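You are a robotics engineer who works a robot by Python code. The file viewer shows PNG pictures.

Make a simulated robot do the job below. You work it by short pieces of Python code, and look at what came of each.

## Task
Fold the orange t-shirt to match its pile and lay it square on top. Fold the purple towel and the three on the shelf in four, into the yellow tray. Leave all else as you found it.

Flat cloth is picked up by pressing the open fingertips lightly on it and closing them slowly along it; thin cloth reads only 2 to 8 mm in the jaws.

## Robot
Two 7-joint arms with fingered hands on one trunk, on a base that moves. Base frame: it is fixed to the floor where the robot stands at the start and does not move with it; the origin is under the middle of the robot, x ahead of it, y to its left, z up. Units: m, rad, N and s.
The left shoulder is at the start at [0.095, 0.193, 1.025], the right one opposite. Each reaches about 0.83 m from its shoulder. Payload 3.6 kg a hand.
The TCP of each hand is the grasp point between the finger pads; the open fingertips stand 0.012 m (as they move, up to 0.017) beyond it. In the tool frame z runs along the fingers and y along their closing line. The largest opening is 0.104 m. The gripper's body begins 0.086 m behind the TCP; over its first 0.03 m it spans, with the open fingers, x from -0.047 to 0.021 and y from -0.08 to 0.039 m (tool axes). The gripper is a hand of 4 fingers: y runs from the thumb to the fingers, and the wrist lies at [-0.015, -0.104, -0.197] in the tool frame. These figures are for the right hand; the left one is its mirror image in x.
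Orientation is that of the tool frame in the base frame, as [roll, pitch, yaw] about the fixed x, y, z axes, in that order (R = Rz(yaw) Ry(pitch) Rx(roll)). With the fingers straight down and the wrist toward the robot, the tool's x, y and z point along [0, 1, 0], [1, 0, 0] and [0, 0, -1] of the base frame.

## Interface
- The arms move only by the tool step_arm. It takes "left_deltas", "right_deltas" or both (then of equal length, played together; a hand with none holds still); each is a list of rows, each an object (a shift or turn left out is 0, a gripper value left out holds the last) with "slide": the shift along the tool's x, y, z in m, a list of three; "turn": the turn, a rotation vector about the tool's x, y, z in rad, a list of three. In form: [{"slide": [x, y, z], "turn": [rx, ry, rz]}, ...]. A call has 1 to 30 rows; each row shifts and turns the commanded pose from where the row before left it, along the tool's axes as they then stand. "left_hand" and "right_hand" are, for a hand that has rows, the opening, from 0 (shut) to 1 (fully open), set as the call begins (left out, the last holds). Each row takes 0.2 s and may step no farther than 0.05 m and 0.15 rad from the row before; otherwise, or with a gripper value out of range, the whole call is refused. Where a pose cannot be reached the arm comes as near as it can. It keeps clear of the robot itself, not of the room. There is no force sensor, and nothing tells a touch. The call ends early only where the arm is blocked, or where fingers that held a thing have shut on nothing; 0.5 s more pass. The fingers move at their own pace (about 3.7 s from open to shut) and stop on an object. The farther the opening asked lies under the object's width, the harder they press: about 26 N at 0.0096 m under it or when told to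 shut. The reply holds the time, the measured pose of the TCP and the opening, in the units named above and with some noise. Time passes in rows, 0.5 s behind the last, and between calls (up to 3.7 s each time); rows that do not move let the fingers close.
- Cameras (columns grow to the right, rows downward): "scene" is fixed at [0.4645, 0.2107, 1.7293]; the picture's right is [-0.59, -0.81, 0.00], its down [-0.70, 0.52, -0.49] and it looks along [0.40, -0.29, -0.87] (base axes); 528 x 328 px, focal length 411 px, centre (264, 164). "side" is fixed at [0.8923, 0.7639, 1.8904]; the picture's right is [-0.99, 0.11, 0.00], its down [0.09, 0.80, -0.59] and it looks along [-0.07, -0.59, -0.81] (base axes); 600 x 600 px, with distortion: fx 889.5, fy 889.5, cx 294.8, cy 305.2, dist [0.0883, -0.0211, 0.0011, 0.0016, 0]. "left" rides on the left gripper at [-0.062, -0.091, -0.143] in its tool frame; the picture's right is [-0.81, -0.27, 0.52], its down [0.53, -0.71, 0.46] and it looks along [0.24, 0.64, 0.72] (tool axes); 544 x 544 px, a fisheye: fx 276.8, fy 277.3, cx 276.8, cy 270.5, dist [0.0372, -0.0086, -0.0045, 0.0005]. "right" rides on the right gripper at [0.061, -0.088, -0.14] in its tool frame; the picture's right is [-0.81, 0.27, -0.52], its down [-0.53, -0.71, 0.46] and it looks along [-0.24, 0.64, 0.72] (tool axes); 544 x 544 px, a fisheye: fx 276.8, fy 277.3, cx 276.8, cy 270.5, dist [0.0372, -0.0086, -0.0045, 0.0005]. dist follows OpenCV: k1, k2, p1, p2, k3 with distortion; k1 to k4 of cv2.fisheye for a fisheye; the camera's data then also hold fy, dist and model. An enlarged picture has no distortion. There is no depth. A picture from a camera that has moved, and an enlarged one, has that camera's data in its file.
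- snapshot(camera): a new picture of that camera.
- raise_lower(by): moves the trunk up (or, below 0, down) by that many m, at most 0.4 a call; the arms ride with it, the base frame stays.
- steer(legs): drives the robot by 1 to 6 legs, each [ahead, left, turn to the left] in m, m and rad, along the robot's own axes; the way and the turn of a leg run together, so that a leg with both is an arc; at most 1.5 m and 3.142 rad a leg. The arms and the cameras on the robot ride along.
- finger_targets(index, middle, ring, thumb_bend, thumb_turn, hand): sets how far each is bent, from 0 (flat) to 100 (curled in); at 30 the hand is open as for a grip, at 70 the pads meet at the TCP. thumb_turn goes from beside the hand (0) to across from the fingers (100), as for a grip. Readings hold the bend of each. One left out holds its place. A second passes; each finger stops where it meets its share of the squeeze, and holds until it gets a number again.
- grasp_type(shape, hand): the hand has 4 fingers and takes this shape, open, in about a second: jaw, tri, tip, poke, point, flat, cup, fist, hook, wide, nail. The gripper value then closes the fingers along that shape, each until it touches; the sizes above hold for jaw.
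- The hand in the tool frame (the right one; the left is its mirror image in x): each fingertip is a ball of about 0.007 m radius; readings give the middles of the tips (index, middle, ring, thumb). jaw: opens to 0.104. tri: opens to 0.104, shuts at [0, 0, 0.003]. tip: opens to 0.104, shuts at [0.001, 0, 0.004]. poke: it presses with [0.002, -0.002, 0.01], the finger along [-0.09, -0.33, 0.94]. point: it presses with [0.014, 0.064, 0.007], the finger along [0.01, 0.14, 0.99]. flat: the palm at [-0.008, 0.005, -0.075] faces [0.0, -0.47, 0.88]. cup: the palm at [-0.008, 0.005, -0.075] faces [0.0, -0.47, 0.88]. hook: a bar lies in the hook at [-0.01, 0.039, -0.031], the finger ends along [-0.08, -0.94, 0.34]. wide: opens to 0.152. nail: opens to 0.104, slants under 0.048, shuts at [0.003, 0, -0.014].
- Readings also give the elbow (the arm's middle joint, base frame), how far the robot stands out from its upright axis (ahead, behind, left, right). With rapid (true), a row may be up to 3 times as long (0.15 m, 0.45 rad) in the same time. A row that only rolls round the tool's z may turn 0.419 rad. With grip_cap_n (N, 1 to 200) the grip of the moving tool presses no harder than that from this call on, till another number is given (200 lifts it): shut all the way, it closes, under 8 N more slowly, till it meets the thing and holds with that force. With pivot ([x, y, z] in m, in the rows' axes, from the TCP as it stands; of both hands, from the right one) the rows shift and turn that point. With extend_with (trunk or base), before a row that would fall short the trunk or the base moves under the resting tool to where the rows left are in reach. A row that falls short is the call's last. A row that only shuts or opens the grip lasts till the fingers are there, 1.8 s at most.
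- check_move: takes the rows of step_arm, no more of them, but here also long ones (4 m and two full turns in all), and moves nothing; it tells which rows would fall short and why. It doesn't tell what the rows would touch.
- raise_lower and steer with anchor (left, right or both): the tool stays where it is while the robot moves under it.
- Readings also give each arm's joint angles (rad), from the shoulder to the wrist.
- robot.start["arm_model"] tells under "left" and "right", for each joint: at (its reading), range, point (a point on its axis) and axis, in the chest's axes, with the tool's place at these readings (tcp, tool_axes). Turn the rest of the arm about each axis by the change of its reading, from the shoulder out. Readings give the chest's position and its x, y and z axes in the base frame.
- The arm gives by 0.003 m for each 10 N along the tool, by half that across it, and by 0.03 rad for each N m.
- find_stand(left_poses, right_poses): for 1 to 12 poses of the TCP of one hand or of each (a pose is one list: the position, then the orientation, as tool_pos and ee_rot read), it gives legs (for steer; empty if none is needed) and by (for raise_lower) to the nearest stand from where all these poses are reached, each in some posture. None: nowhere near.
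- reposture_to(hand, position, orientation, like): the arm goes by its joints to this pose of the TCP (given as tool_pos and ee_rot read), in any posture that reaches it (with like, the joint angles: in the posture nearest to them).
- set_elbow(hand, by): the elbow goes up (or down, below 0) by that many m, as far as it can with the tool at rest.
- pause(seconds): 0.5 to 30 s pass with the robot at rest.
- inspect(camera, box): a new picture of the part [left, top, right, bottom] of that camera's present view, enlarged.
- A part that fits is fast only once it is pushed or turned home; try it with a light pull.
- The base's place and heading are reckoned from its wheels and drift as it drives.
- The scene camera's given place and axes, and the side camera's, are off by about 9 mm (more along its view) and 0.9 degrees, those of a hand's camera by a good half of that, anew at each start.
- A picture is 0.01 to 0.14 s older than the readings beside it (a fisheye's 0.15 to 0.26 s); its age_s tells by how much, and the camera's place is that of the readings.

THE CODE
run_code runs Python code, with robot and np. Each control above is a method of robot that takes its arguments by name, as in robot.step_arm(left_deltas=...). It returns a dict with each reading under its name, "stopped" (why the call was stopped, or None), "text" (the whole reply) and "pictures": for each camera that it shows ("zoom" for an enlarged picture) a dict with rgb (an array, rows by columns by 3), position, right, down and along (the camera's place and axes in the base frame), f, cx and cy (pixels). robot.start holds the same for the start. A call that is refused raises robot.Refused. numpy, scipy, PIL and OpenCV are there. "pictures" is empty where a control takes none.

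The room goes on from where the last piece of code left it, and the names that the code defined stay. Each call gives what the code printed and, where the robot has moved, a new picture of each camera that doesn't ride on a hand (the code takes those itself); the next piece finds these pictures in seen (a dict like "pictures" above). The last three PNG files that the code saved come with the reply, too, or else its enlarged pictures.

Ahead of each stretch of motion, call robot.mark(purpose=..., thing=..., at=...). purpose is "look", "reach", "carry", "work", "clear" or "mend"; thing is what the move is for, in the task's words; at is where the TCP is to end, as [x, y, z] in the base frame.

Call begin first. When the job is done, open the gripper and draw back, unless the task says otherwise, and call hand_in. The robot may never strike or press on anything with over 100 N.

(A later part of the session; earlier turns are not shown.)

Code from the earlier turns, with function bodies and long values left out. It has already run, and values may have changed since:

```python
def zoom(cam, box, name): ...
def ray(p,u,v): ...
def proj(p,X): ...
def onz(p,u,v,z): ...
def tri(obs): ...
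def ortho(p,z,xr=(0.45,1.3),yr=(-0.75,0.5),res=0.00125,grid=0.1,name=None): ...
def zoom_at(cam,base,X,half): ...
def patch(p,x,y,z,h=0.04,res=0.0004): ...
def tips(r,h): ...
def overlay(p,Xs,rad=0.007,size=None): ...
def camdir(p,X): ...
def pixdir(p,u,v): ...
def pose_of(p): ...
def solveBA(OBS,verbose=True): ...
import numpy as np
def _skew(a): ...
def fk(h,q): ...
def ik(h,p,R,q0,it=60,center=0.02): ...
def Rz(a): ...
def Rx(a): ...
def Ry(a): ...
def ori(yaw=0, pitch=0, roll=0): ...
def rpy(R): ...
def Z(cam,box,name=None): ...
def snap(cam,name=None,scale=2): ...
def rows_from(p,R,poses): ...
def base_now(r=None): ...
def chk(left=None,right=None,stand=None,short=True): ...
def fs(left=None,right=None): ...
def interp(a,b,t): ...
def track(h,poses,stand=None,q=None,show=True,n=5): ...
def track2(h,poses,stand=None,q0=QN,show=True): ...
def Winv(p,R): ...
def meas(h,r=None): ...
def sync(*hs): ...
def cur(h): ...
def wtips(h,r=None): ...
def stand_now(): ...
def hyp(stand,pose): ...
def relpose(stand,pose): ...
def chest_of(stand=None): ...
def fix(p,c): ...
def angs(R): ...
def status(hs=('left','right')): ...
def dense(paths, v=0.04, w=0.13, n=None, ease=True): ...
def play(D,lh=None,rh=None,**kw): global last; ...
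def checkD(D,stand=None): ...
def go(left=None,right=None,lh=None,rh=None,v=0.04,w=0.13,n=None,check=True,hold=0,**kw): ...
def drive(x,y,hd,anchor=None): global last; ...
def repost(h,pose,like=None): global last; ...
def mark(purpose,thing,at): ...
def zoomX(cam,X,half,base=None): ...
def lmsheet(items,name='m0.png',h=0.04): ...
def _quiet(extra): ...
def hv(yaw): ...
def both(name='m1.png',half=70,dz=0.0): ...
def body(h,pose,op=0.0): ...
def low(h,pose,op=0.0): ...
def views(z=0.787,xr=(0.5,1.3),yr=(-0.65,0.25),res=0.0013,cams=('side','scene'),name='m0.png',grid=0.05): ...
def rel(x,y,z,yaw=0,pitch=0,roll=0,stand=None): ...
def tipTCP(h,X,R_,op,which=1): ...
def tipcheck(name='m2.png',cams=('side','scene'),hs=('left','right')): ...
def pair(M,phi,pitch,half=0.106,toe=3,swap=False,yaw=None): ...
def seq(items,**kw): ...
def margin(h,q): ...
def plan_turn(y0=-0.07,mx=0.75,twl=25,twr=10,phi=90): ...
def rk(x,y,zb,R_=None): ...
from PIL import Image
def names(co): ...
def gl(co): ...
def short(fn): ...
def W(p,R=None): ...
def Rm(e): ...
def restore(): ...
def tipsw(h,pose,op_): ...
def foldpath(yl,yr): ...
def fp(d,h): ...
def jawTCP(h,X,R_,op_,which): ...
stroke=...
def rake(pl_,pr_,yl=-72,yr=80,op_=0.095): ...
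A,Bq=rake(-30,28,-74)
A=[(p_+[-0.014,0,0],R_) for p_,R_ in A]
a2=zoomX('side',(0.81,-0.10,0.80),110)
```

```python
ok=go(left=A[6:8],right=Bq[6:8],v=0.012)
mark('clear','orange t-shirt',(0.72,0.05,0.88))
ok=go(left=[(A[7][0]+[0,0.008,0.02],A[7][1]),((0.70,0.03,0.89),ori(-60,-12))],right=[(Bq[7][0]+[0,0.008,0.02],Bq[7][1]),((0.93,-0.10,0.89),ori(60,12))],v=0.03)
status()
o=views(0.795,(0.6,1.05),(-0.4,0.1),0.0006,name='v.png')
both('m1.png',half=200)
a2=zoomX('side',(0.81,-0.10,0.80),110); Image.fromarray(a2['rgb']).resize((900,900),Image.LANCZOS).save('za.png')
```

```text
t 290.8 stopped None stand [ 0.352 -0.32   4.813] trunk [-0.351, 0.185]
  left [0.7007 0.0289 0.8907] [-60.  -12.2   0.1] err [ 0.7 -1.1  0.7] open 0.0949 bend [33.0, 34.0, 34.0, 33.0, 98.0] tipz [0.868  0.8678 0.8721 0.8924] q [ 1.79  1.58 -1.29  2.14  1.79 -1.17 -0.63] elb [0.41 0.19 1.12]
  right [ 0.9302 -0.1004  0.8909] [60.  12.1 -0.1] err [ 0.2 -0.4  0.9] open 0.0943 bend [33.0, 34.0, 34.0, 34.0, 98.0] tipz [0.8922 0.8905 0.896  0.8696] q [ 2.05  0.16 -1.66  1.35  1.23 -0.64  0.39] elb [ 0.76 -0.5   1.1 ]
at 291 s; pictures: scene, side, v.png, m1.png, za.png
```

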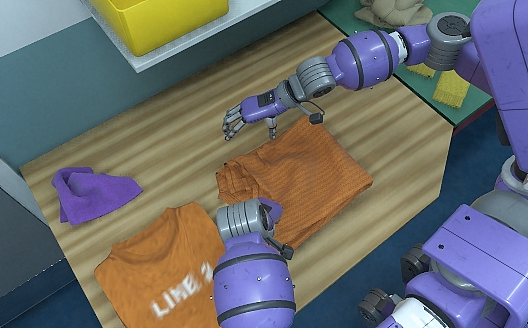

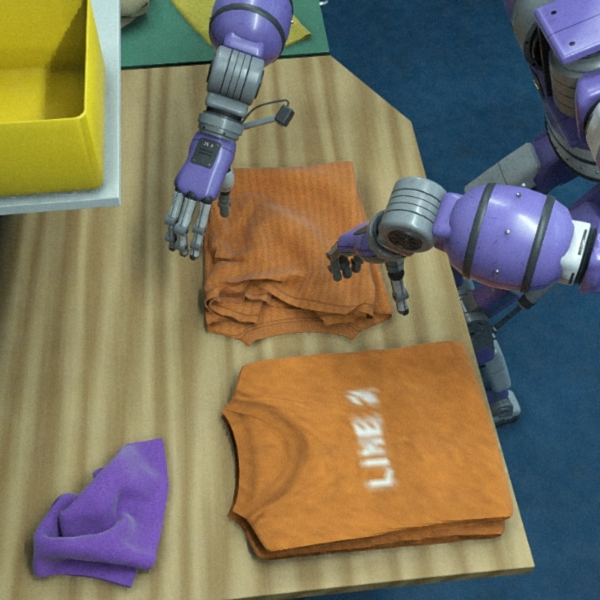

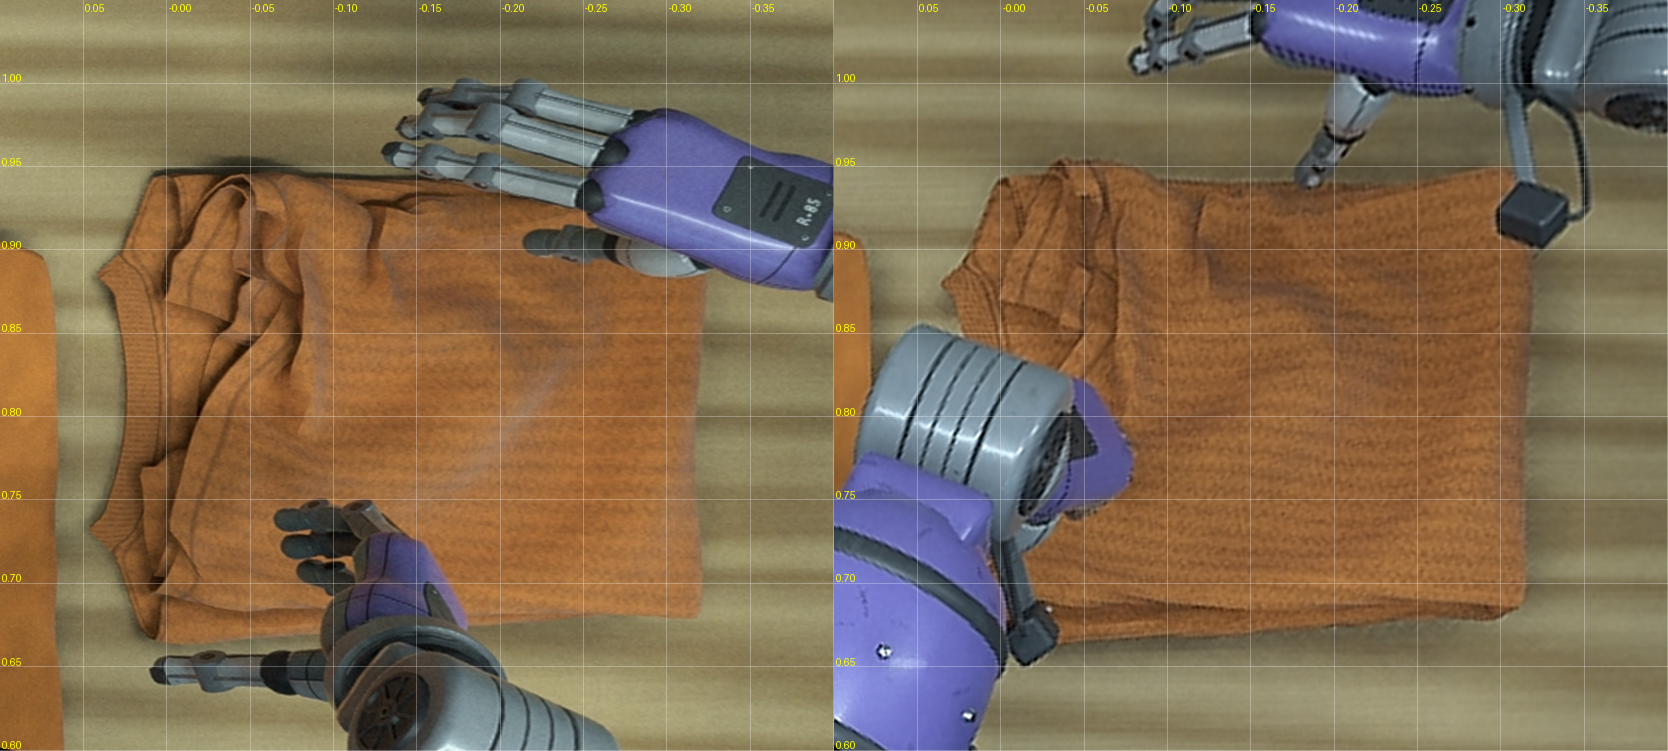

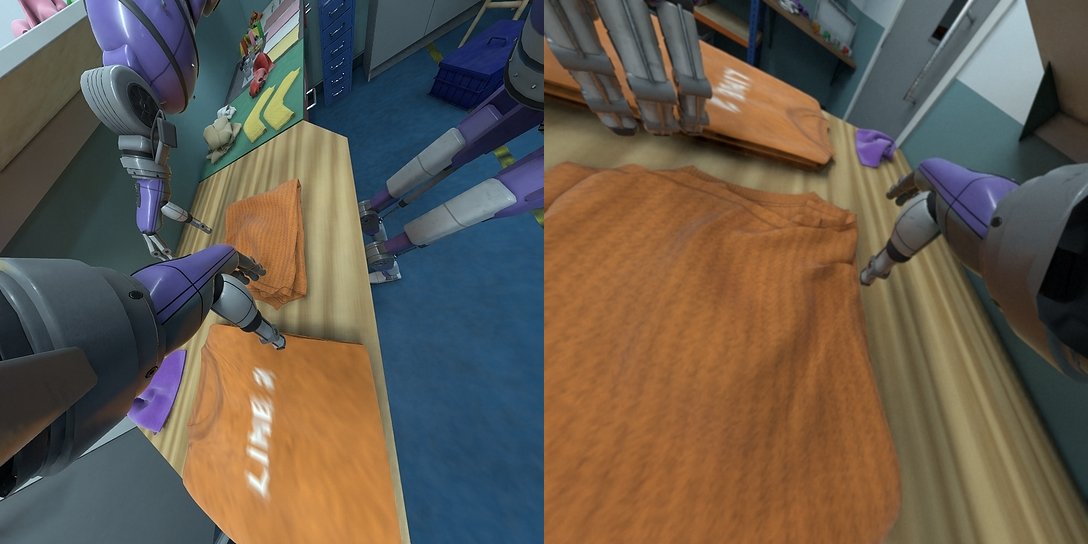

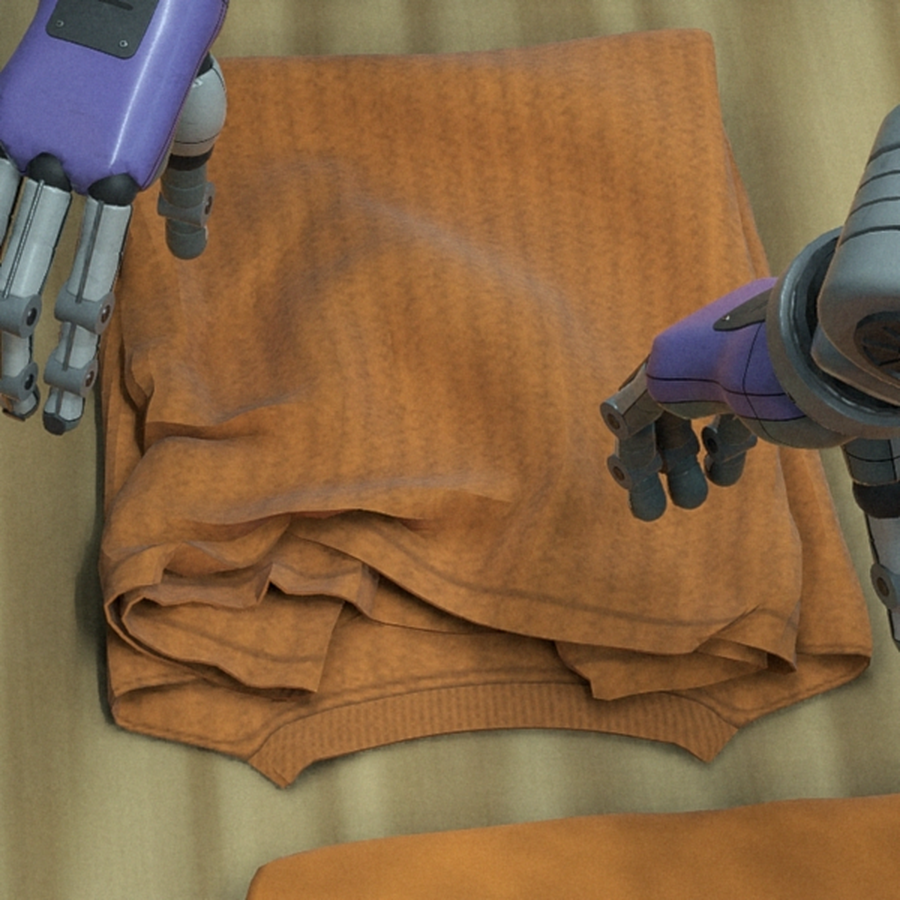

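```python
a2=zoomX('side',(0.90,-0.05,0.80),50)
b2=zoomX('scene',(0.90,-0.05,0.80),30)
Image.fromarray(a2['rgb']).resize((1200,1200),Image.LANCZOS).save('za.png'); Image.fromarray(b2['rgb']).resize((1320,820),Image.LANCZOS).save('zb.png')
```

```text
at 291 s; pictures: za.png, zb.png
```

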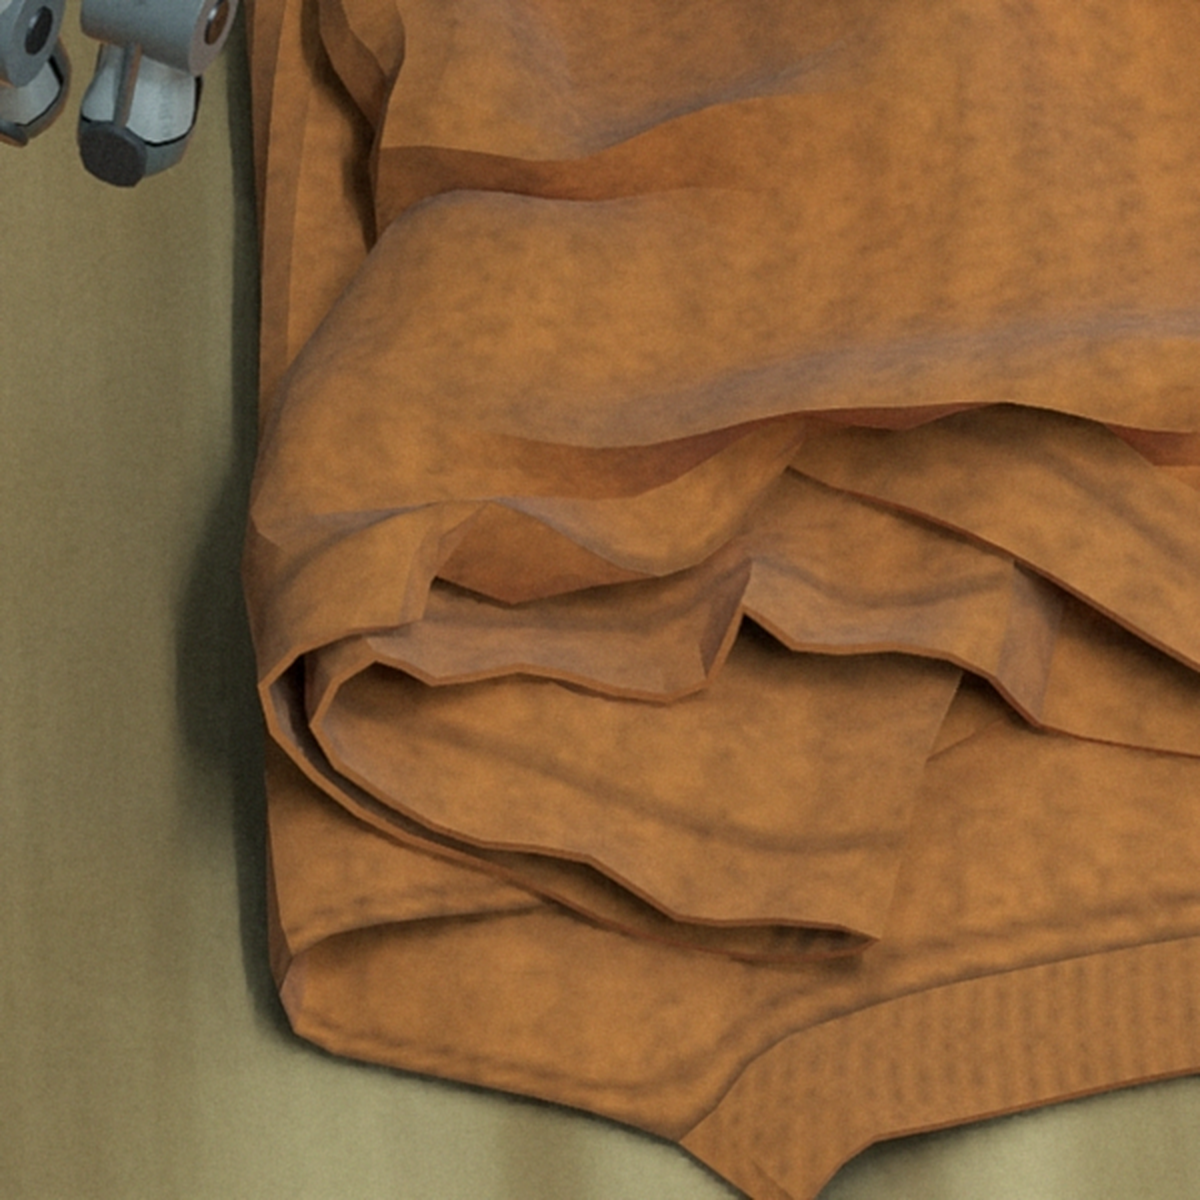

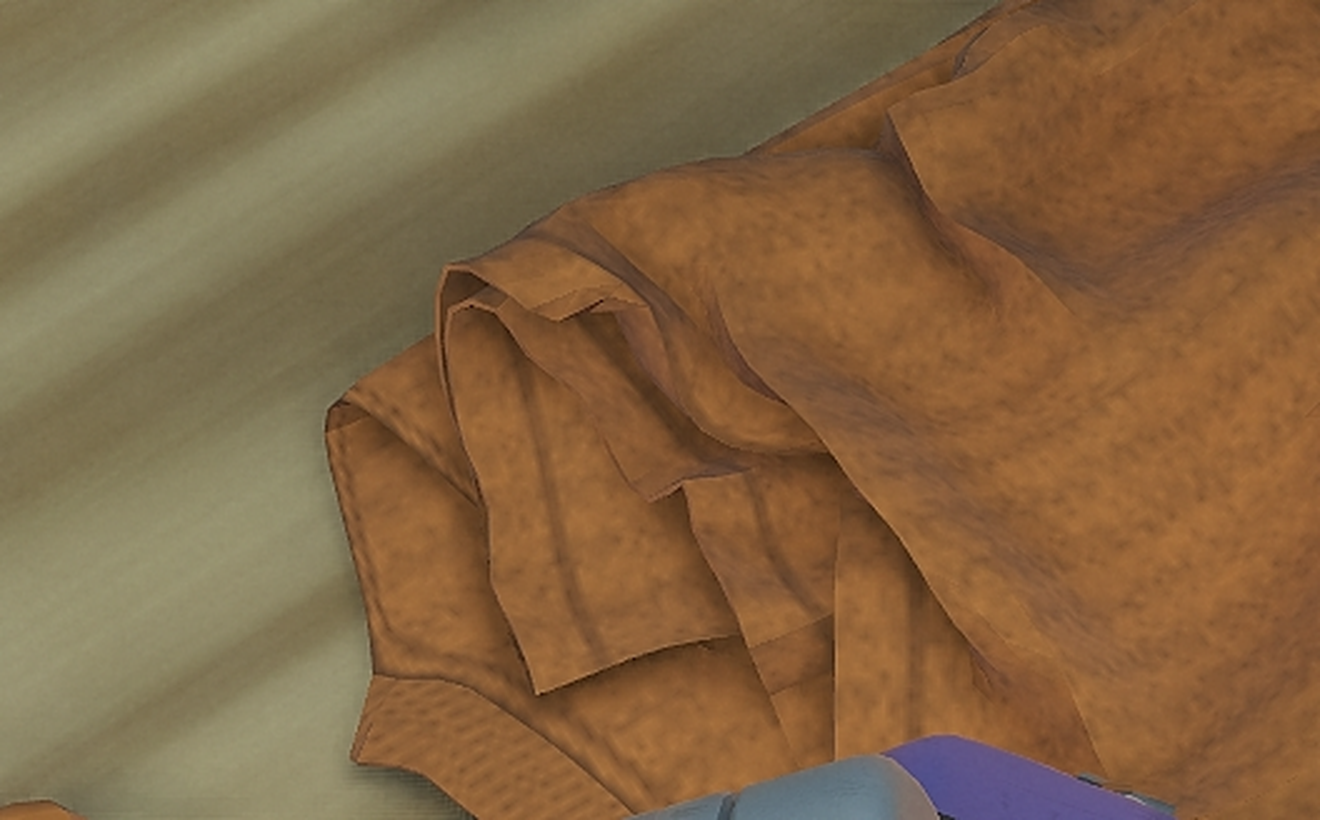

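```python
pts={'outer loop':((262,685),(447,267)),'outer kink':((490,502),(612,300)),'inner kink':((746,605),(683,485)),'inner2':((668,702),(652,500)),'flap end':((877,940),(538,693)),'inner loop':((372,655),(472,306)),'wrinkle':((382,148),(890,112)),'shoulder':((288,985),(335,410))}
for k,(u,v) in pts.items():
    X,e=tri([(a2,u[0]/2,u[1]/2),(b2,v[0]/2.5,v[1]/2.5)]); print(k,np.round(X,3),round(e[0],4))
```

```text
outer loop [ 0.944 -0.03   0.815] 0.0001
outer kink [ 0.914 -0.048  0.826] 0.0002
inner kink [ 0.883 -0.041  0.809] 0.0001
inner2 [ 0.893 -0.04   0.79 ] 0.0009
flap end [0.87  0.001 0.794] 0.0
inner loop [ 0.93  -0.027  0.824] 0.0001
wrinkle [ 0.925 -0.118  0.81 ] 0.0002
shoulder [ 0.944 -0.002  0.789] 0.0
at 291 s; pictures: none, as the robot has not moved
```

```python
for yw,pt in [(-75,35),(-65,35),(-80,30)]:
    R1=ori(yw,pt); op1=0.038
    T0=jawTCP('left',(0.915,0.0,0.815),R1,op1,'thumb'); T1=jawTCP('left',(0.919,-0.02,0.806),R1,op1,'thumb'); T2=jawTCP('left',(0.921,-0.062,0.805),R1,op1,'thumb')
    print(yw,pt,chk(left=[((0.82,0.03,0.885),ori(-68,12)),(T0+[0,0.01,0.025],R1),(T1,R1),(T2,R1)],right=[((0.93,-0.22,0.89),ori(40,8)),((0.92,-0.36,0.88),ori(10,0)),((0.91,-0.42,0.87),ori(-15,0)),((0.91,-0.42,0.87),ori(-15,0))])[:250])
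    print(np.round(T2,3),np.round(tipsw('left',(T2,R1),op1),3).tolist(),low('left',(T1,R1),op1))
```

```text
-75 35 every row is in reach
[ 0.926 -0.082  0.823] [[0.927, -0.106, 0.835], [0.943, -0.102, 0.835], [0.959, -0.096, 0.838], [0.921, -0.062, 0.805]] {'cam': 0.867, 'wrist': 0.876, 'thumbbase': 0.84, 'thumb': 0.8, 'index': 0.829, 'ring': 0.832, 'knuckle': 0.886, 'knuckle2': 0.886}
-65 35 every row is in reach
[ 0.93  -0.08   0.823] [[0.934, -0.104, 0.835], [0.95, -0.097, 0.835], [0.964, -0.089, 0.838], [0.921, -0.062, 0.805]] {'cam': 0.867, 'wrist': 0.876, 'thumbbase': 0.84, 'thumb': 0.8, 'index': 0.829, 'ring': 0.832, 'knuckle': 0.886, 'knuckle2': 0.886}
-80 30 every row is in reach
[ 0.925 -0.084  0.821] [[0.923, -0.109, 0.831], [0.94, -0.106, 0.831], [0.956, -0.102, 0.835], [0.921, -0.062, 0.805]] {'cam': 0.878, 'wrist': 0.891, 'thumbbase': 0.845, 'thumb': 0.799, 'index': 0.825, 'ring': 0.828, 'knuckle': 0.886, 'knuckle2': 0.886}
at 291 s; pictures: scene, side
```

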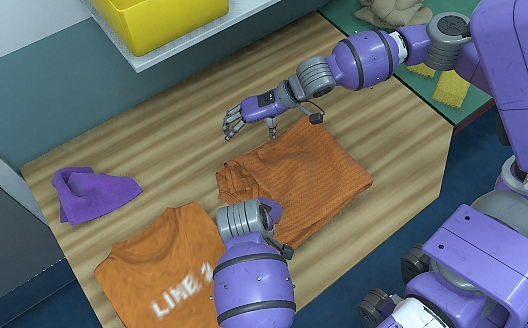

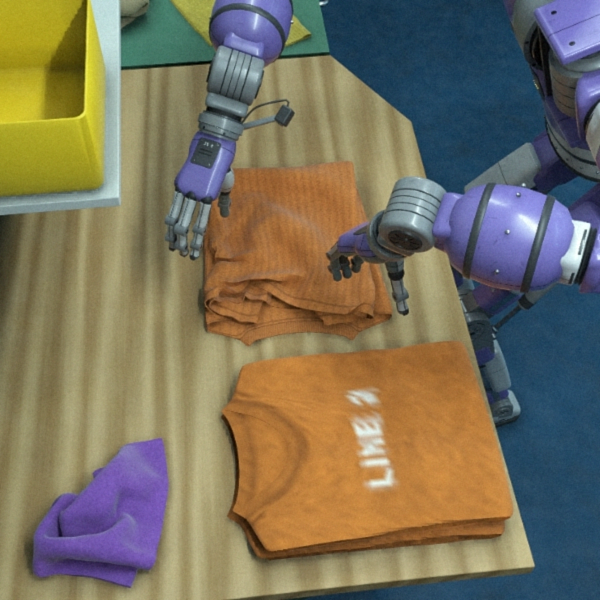

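```python
mark('mend','orange t-shirt hem corner',(0.92,-0.085,0.823))
R1=ori(-78,34); op1=0.038
T0=jawTCP('left',(0.912,0.0,0.817),R1,op1,'thumb'); T1=jawTCP('left',(0.915,-0.022,0.806),R1,op1,'thumb'); T2=jawTCP('left',(0.916,-0.064,0.805),R1,op1,'thumb')
ok=go(left=[((0.82,0.035,0.885),ori(-68,12)),(T0+[0,0.01,0.022],R1)],right=[((0.92,-0.28,0.885),ori(25,5)),((0.90,-0.42,0.87),ori(-15,0))],lh=0.37,rh=0.75,v=0.035,w=0.13)
ok=go(left=[(T1,R1),(T2,R1)],v=0.014)
status()
both('m1.png',half=110)
a2=zoomX('side',(0.90,-0.05,0.80),60); b2=zoomX('scene',(0.90,-0.05,0.80),36)
Image.fromarray(b2['rgb']).resize((1056,656),Image.LANCZOS).save('zb.png')
```

```text
t 295.9 stopped None stand [ 0.352 -0.32   4.813] trunk [-0.351, 0.185]
  left [ 0.9204 -0.0844  0.8231] [-78.   33.9   0. ] err [ 0.1 -0.1  0.5] open 0.0383 bend [55.0, 55.0, 55.0, 55.0, 100.0] tipz [0.828  0.827  0.8309 0.7986] q [ 1.53  0.72 -1.05  0.9   2.44 -1.31 -1.68] elb [0.61 0.09 0.99]
  right [ 0.9001 -0.42    0.8702] [-15.    0.1   0. ] err [ 0.1 -0.   0.2] open 0.0774 bend [40.0, 40.0, 40.0, 41.0, 99.0] tipz [0.8596 0.8593 0.8638 0.8598] q [ 2.06  0.78 -1.67  2.04  0.82 -1.51  1.67] elb [ 0.71 -0.68  1.1 ]
at 296 s; pictures: scene, side, m1.png, zb.png
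```

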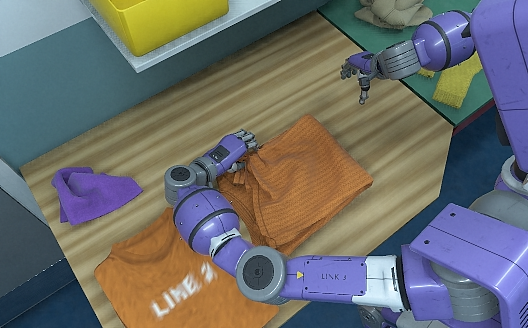

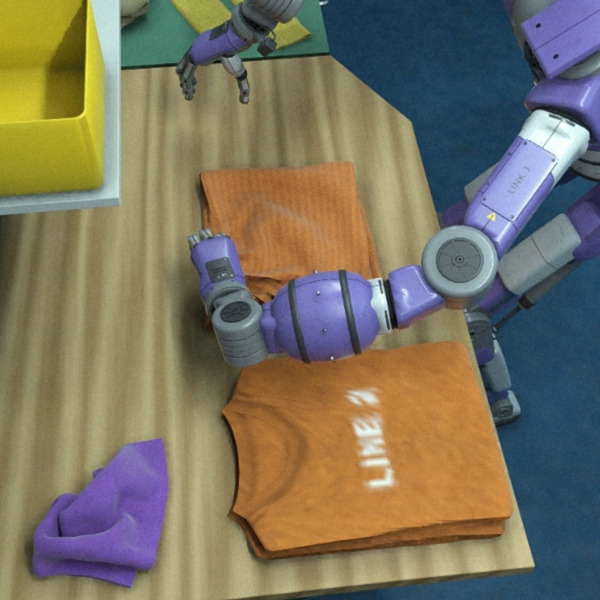

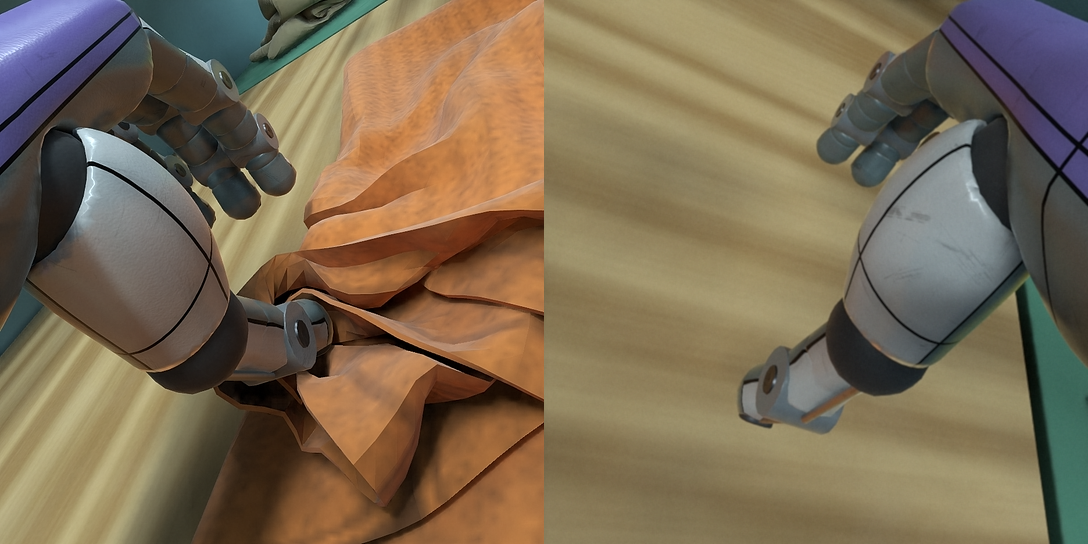

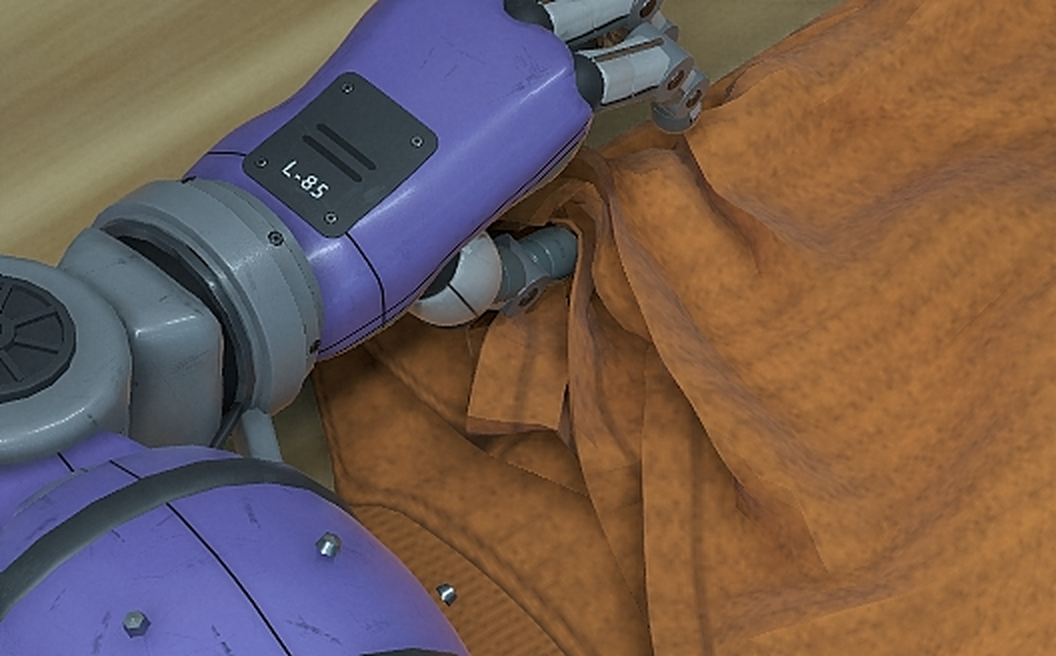

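```python
T3=jawTCP('left',(0.916,-0.066,0.806),R1,0.0,'thumb')
ok=go(left=[(T3,R1)],lh=0,n=7,hold=2)
ok=go(left=[(T3+[-0.002,0.02,0.006],R1),(T3+[-0.005,0.052,0.002],ori(-78,38))],v=0.01)
status(['left'])
both('m1.png',half=130)
b2=zoomX('scene',(0.87,-0.06,0.80),50)
Image.fromarray(b2['rgb']).resize((1056,656),Image.LANCZOS).save('zb.png')
```

```text
t 300.5 stopped None stand [ 0.352 -0.32   4.813] trunk [-0.351, 0.185]
  left [ 0.9119 -0.0197  0.8158] [-78.1  37.9   0. ] err [-0.1 -0.9  0.8] open 0.0 bend [70.0, 71.0, 72.0, 70.0, 100.0] tipz [0.8077 0.8056 0.8088 0.7998] q [ 1.58  0.64 -0.99  0.46  2.45 -1.62 -1.87] elb [0.64 0.07 1.  ]
at 301 s; pictures: scene, side, m1.png, zb.png
```

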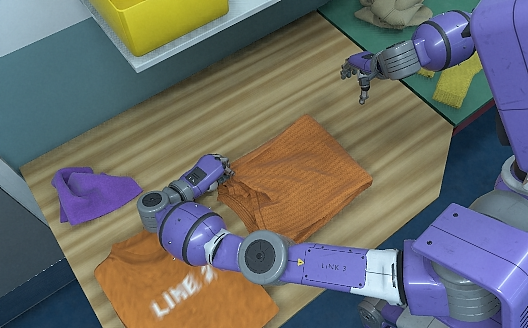

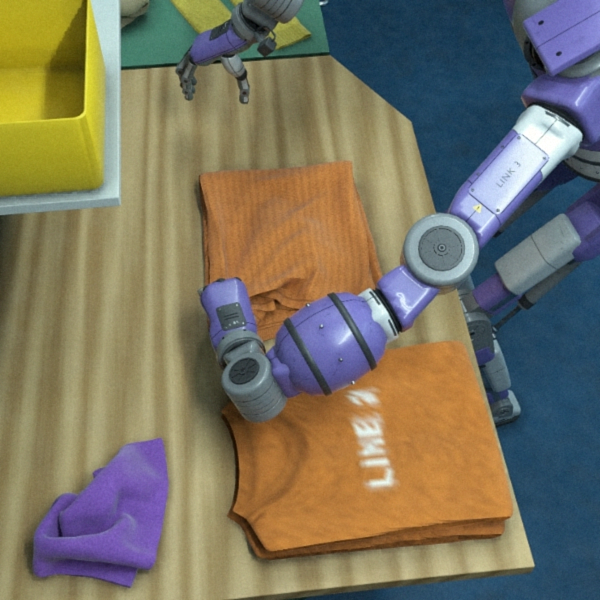

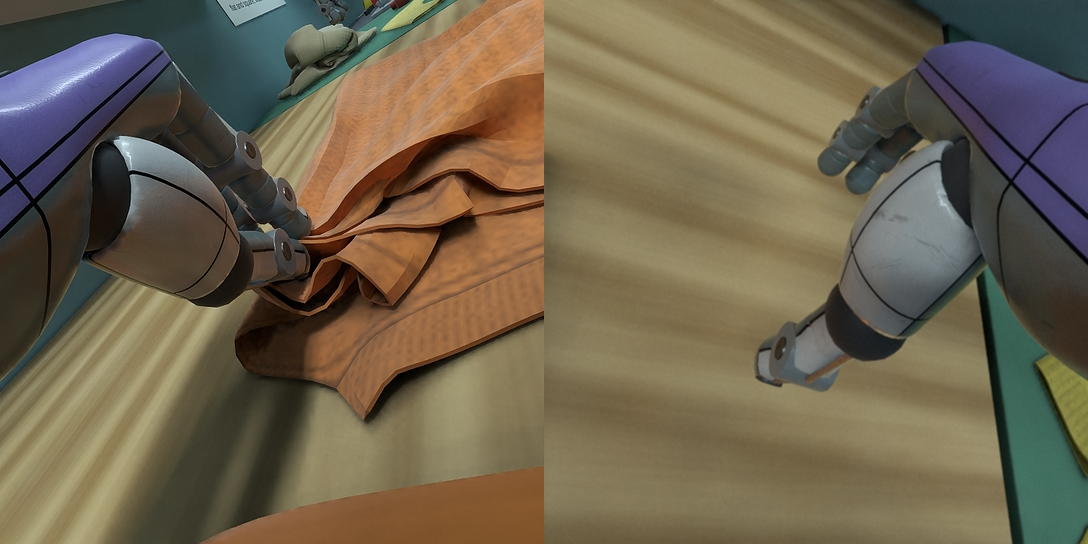

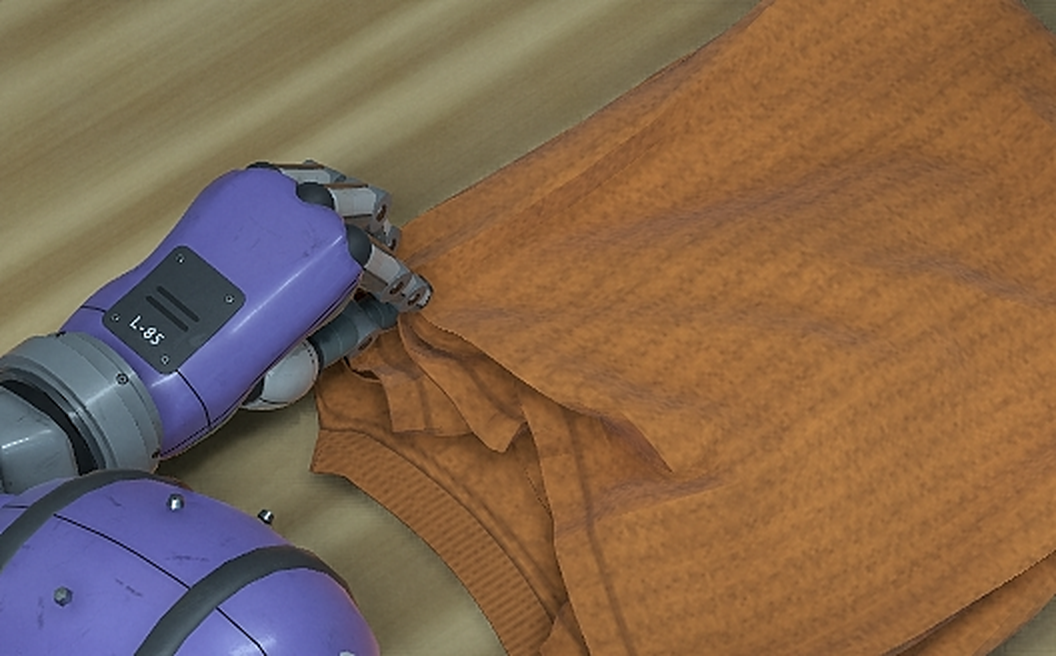

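```python
mark('clear','orange t-shirt',(0.88,-0.15,0.88))
c1=cur('left')
ok=go(left=[(c1[0]+[0,-0.004,0.008],c1[1])],lh=0.24,n=5)
ok=go(left=[(c1[0]+[-0.004,0.006,0.035],ori(-78,32)),((0.90,-0.06,0.885),ori(-68,15)),((0.92,-0.15,0.88),ori(-58,0))],lh=0.7,v=0.025)
status()
o=views(0.795,(0.6,1.05),(-0.4,0.1),0.0006,name='v.png')
a2=zoomX('side',(0.81,-0.10,0.80),110); Image.fromarray(a2['rgb']).resize((900,900),Image.LANCZOS).save('za.png')
```

```text
t 304.1 stopped None stand [ 0.352 -0.32   4.813] trunk [-0.351, 0.185]
  left [ 0.9202 -0.1496  0.8807] [-57.8   0.1  -0.1] err [0.2 0.4 0.7] open 0.0715 bend [42.0, 42.0, 42.0, 43.0, 99.0] tipz [0.8695 0.8701 0.8726 0.8711] q [ 1.91  0.78 -1.38  1.55  1.67 -1.   -0.42] elb [0.63 0.1  1.07]
  right [ 0.9001 -0.4198  0.8702] [-15.    0.1   0. ] err [0.1 0.2 0.2] open 0.0774 bend [40.0, 40.0, 40.0, 41.0, 99.0] tipz [0.8596 0.8593 0.8638 0.8598] q [ 2.06  0.78 -1.67  2.04  0.82 -1.51  1.67] elb [ 0.71 -0.68  1.1 ]
at 304 s; pictures: scene, side, v.png, za.png
```

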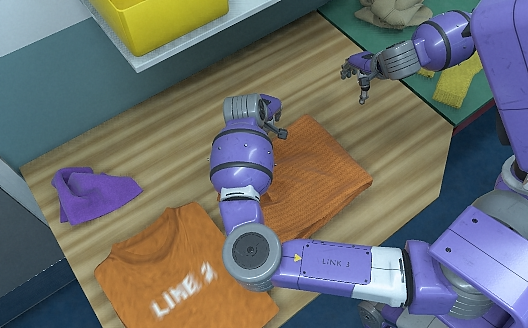

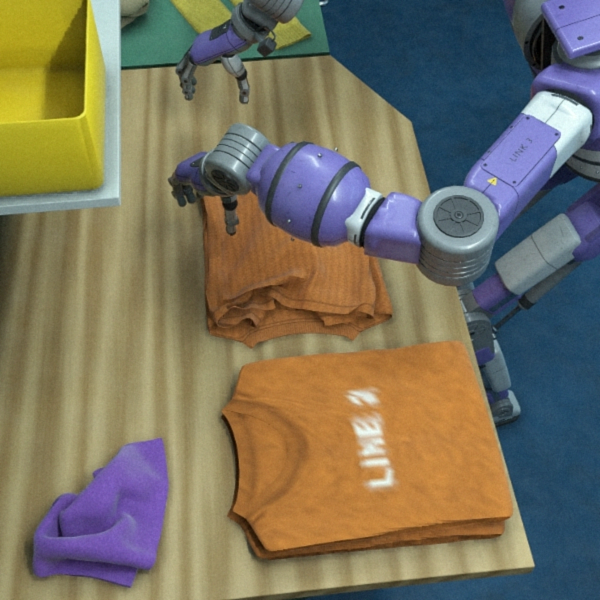

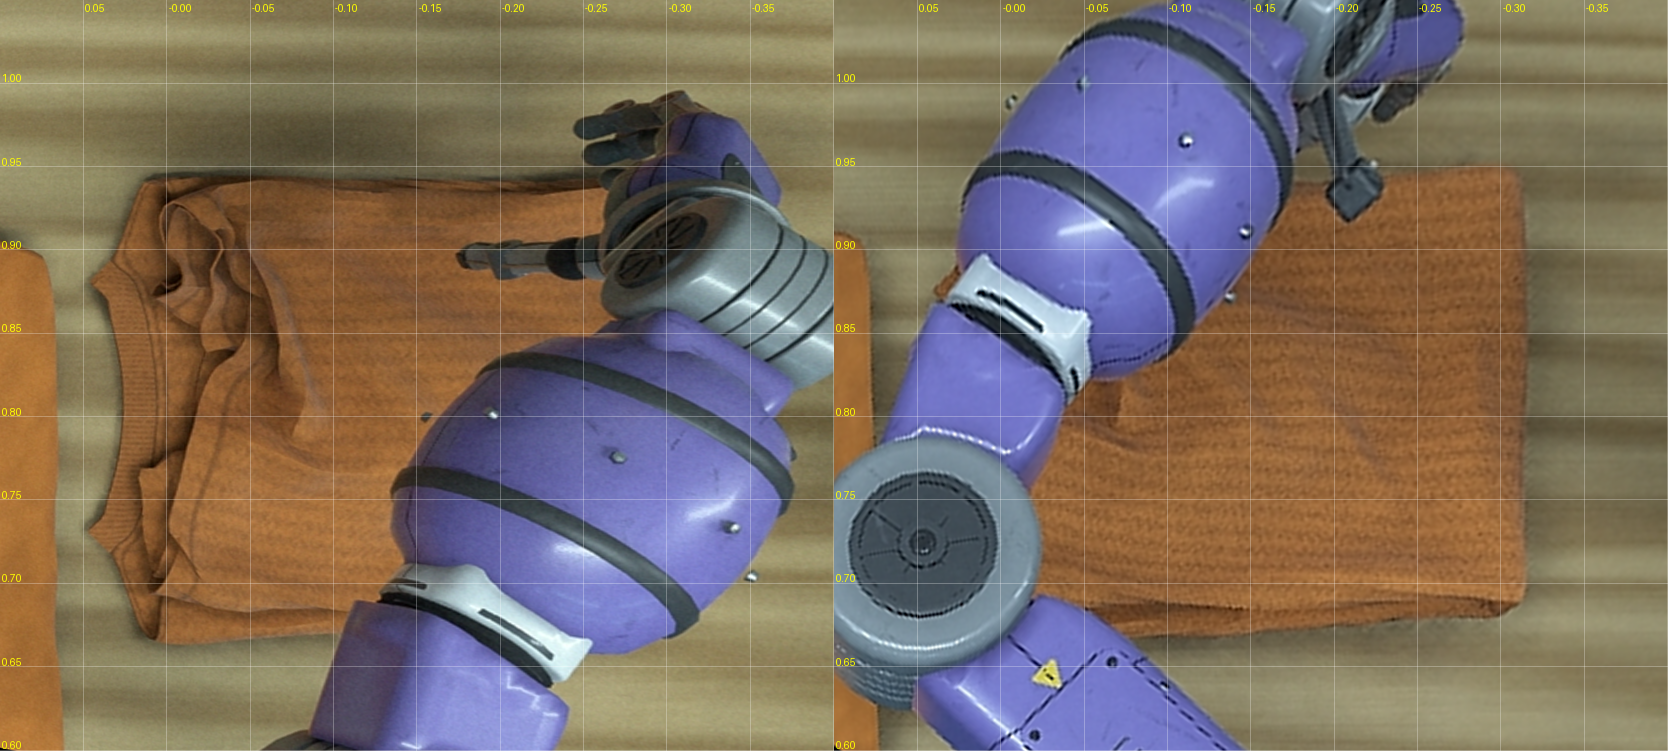

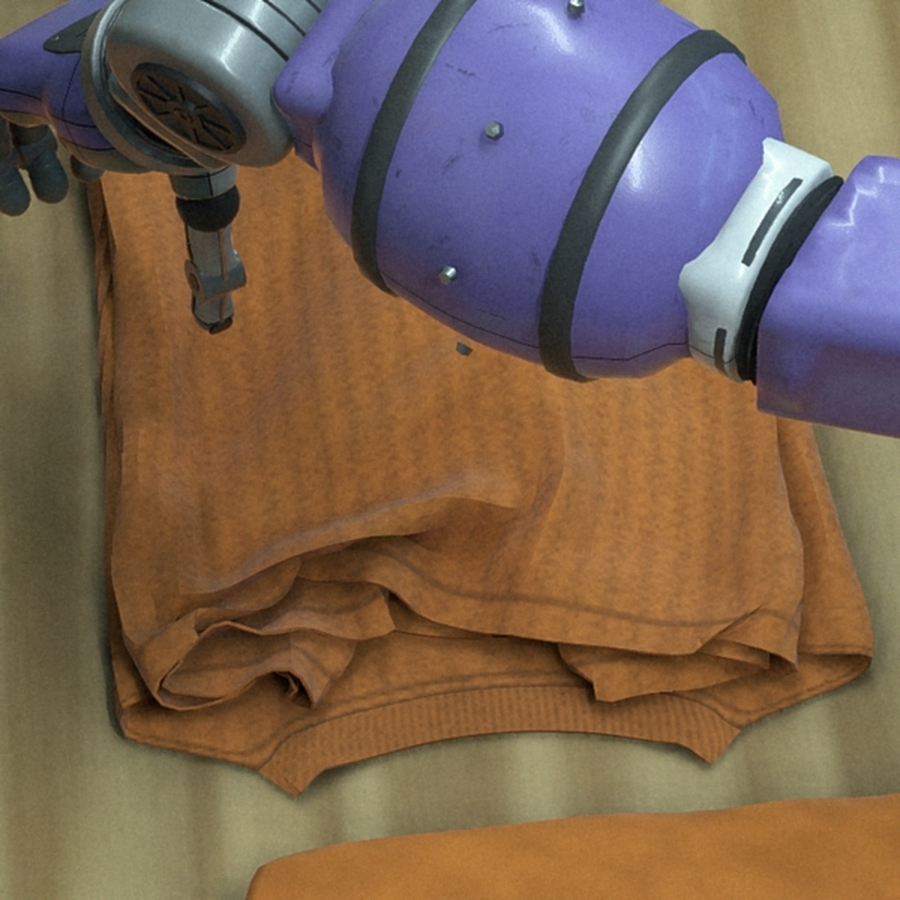

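```python
C0=np.array([0.808,-0.137,0]); 
def spinpath(dl=(0.068,0.018),dr=(-0.058,-0.108),yl=-58,yr=-32,Cend=(0.652,-0.17),ang=88.4,zl=0.8025,zr=0.7995,N=10):
    A=[];Bq=[]
    for i in range(N+1):
        t=i/N
        a_=ang*min(1,t/0.8)
        cx=C0[0]+(Cend[0]-C0[0])*np.interp(t,[0,0.4,0.8,1],[0,0.12,0.55,1]); cy=C0[1]+(Cend[1]-C0[1])*min(1,t/0.4)
        Rr2=Rz(a_)
        A.append((np.array([cx,cy,zl])+Rr2@np.array([dl[0],dl[1],0]),ori(yl+a_,0)))
        Bq.append((np.array([cx,cy,zr])+Rr2@np.array([dr[0],dr[1],0]),ori(yr+a_,0)))
    return A,Bq
for st in [(0.19,-0.17,0),(0.22,-0.17,0),(0.20,-0.14,0),(0.20,-0.20,0)]:
    A,Bq=spinpath()
    cl=relpose((st),cur('left')) if False else None
    print(st,chk(left=[(A[0][0]+[0,0,0.06],A[0][1])]+A,right=[(Bq[0][0]+[0,0,0.06],Bq[0][1])]+Bq,stand=st)[:300])
print(A[0][0],A[-1][0],Bq[0][0],Bq[-1][0])
track2('left',A[::2],(0.19,-0.17,0)); track2('right',Bq[::2],(0.19,-0.17,0),q0=np.array([2.06,0.78,-1.67,2.04,0.82,-1.51,1.67]))
```

```text
(0.19, -0.17, 0) every row is in reach
(0.22, -0.17, 0) every row is in reach
(0.2, -0.14, 0) every row is in reach
(0.2, -0.2, 0) every row is in reach
[ 0.876  -0.119   0.8025] [ 0.63590569 -0.10152392  0.8025    ] [ 0.75   -0.245   0.7995] [ 0.75833844 -0.23099292  0.7995    ]
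left [ 0.88 -0.12  0.8 ] err 0.000 [ 1.72  0.22 -1.    0.76  1.36 -1.06 -0.7 ] elbow [0.56 0.07 1.01] wrist [ 0.83 -0.02  1.  ]
left [ 0.85 -0.11  0.8 ] err 0.000 [ 1.6   0.38 -1.03  1.2   0.98 -1.03  0.03] elbow [0.54 0.12 0.98] wrist [ 0.78 -0.04  1.  ]
left [ 0.83 -0.11  0.8 ] err 0.000 [ 1.53  0.42 -1.06  1.48  0.63 -1.21  0.66] elbow [0.52 0.13 0.97] wrist [ 0.73 -0.07  1.  ]
left [ 0.77 -0.1   0.8 ] err 0.000 [ 1.46  0.45 -1.1   1.75  0.41 -1.55  1.17] elbow [0.51 0.14 0.95] wrist [ 0.66 -0.1   1.  ]
left [ 0.71 -0.1   0.8 ] err 0.000 [ 1.42  0.39 -1.15  1.9   0.3  -1.94  1.58] elbow [0.5  0.12 0.94] wrist [ 0.61 -0.14  1.  ]
left [ 0.64 -0.1   0.8 ] err 0.000 [ 1.64  0.49 -1.51  2.15  0.54 -1.98  2.  ] elbow [0.53 0.15 0.99] wrist [ 0.54 -0.14  1.  ]
right [ 0.75 -0.24  0.8 ] err 0.000 [ 1.72  0.45 -1.45  1.74  0.57 -1.72  1.78] elbow [ 0.54 -0.47  1.01] wrist [ 0.65 -0.2   1.  ]
right [ 0.79 -0.28  0.8 ] err 0.000 [ 1.64  0.6  -1.32  1.72  0.57 -1.4   1.29] elbow [ 0.52 -0.51  1.  ] wrist [ 0.68 -0.27  1.  ]
right [ 0.82 -0.29  0.8 ] err 0.000 [ 1.61  0.63 -1.2   1.54  0.76 -1.09  0.72] elbow [ 0.51 -0.52  1.  ] wrist [ 0.72 -0.32  1.  ]
right [ 0.83 -0.27  0.8 ] err 0.000 [ 1.6   0.57 -1.12  1.39  1.04 -0.99  0.13] elbow [ 0.52 -0.51  0.99] wrist [ 0.75 -0.34  1.  ]
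right [ 0.83 -0.23  0.8 ] err 0.000 [ 1.6   0.45 -1.03  1.2   1.29 -1.06 -0.43] elbow [ 0.53 -0.47  0.99] wrist [ 0.78 -0.33  1.  ]
right [ 0.76 -0.23  0.8 ] err 0.000 [ 1.48  0.61 -1.02  1.6   1.17 -1.08 -0.19] elbow [ 0.5  -0.52  0.97] wrist [ 0.71 -0.33  1.  ]
at 304 s; pictures: scene, side
```

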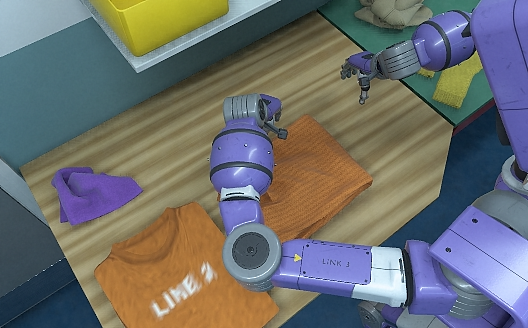

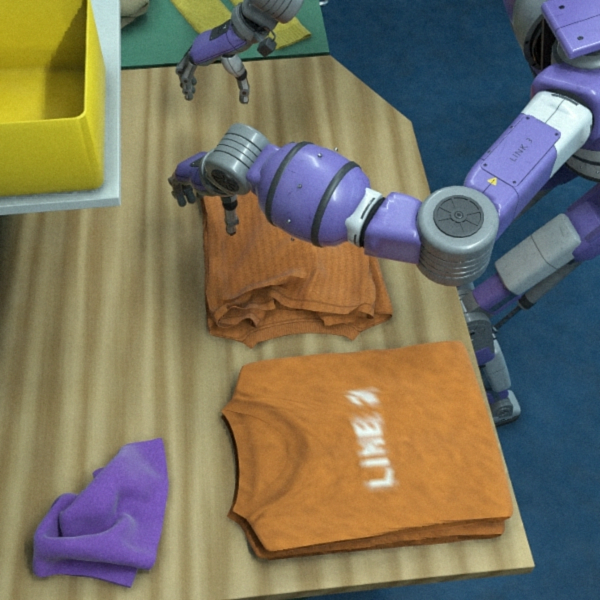

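```python
mark('reach','orange t-shirt',tuple(A[0][0]))
drive(0.20,-0.17,0)
status()
A,Bq=spinpath()
ok=go(left=[(A[0][0]+[-0.02,0.015,0.05],A[0][1]),(A[0][0]+[0,0,0.006],A[0][1])],right=[(Bq[0][0]+[0,-0.01,0.05],Bq[0][1]),(Bq[0][0]+[0,0,0.006],Bq[0][1])],lh=0.72,rh=0.72,v=0.025)
status()
ok=go(left=[A[0]],right=[Bq[0]],n=2)
status()
tipcheck()
```

```text
t 306.4 stopped None stand [ 0.198 -0.171  0.458] trunk [-0.352, 0.184]
  left [ 0.779  -0.0494  0.8812] [-62.6   0.   -0.1] err [0. 0. 0.] open 0.0715 bend [42.0, 42.0, 42.0, 43.0, 99.0] tipz [0.8699 0.8706 0.8731 0.8717] q [ 1.91  0.78 -1.38  1.55  1.67 -1.   -0.42] elb [0.51 0.22 1.07]
  right [ 0.7377 -0.3167  0.8704] [-19.5   0.1   0. ] err [0. 0. 0.] open 0.0774 bend [40.0, 40.0, 40.0, 41.0, 99.0] tipz [0.8598 0.8595 0.864  0.86  ] q [ 2.06  0.78 -1.67  2.04  0.82 -1.51  1.67] elb [ 0.52 -0.56  1.1 ]
t 308.3 stopped None stand [ 0.198 -0.17   0.458] trunk [-0.352, 0.184]
  left [ 0.8762 -0.1193  0.8084] [-58.3  -0.1  -0.2] err [ 0.2 -0.3 -0.1] open 0.074 bend [41.0, 41.0, 41.0, 42.0, 99.0] tipz [0.7977 0.7978 0.7997 0.799 ] q [ 1.83  0.31 -1.35  0.85  1.65 -0.94 -0.64] elb [0.57 0.09 1.04]
  right [ 0.7501 -0.2447  0.8059] [-32.1  -0.1   0. ] err [0.1 0.3 0.4] open 0.0749 bend [41.0, 41.0, 41.0, 42.0, 99.0] tipz [0.7946 0.7944 0.7989 0.796 ] q [ 1.92  0.46 -1.7   1.78  0.74 -1.64  1.95] elb [ 0.57 -0.47  1.06]
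t 309.2 stopped None stand [ 0.198 -0.17   0.458] trunk [-0.352, 0.184]
  left [ 0.876  -0.1193  0.803 ] [-58.2  -0.1  -0.1] err [-0.  -0.3  0.5] open 0.074 bend [41.0, 41.0, 41.0, 42.0, 99.0] tipz [0.7922 0.7924 0.7951 0.7936] q [ 1.82  0.3  -1.35  0.84  1.65 -0.93 -0.65] elb [0.57 0.09 1.04]
  right [ 0.7499 -0.2447  0.8004] [-32.1   0.    0. ] err [-0.1  0.3  0.9] open 0.0734 bend [41.0, 41.0, 41.0, 42.0, 99.0] tipz [0.7893 0.789  0.7935 0.7909] q [ 1.91  0.46 -1.7   1.77  0.74 -1.63  1.96] elb [ 0.57 -0.47  1.06]
at 309 s; pictures: scene, side, m2.png
```

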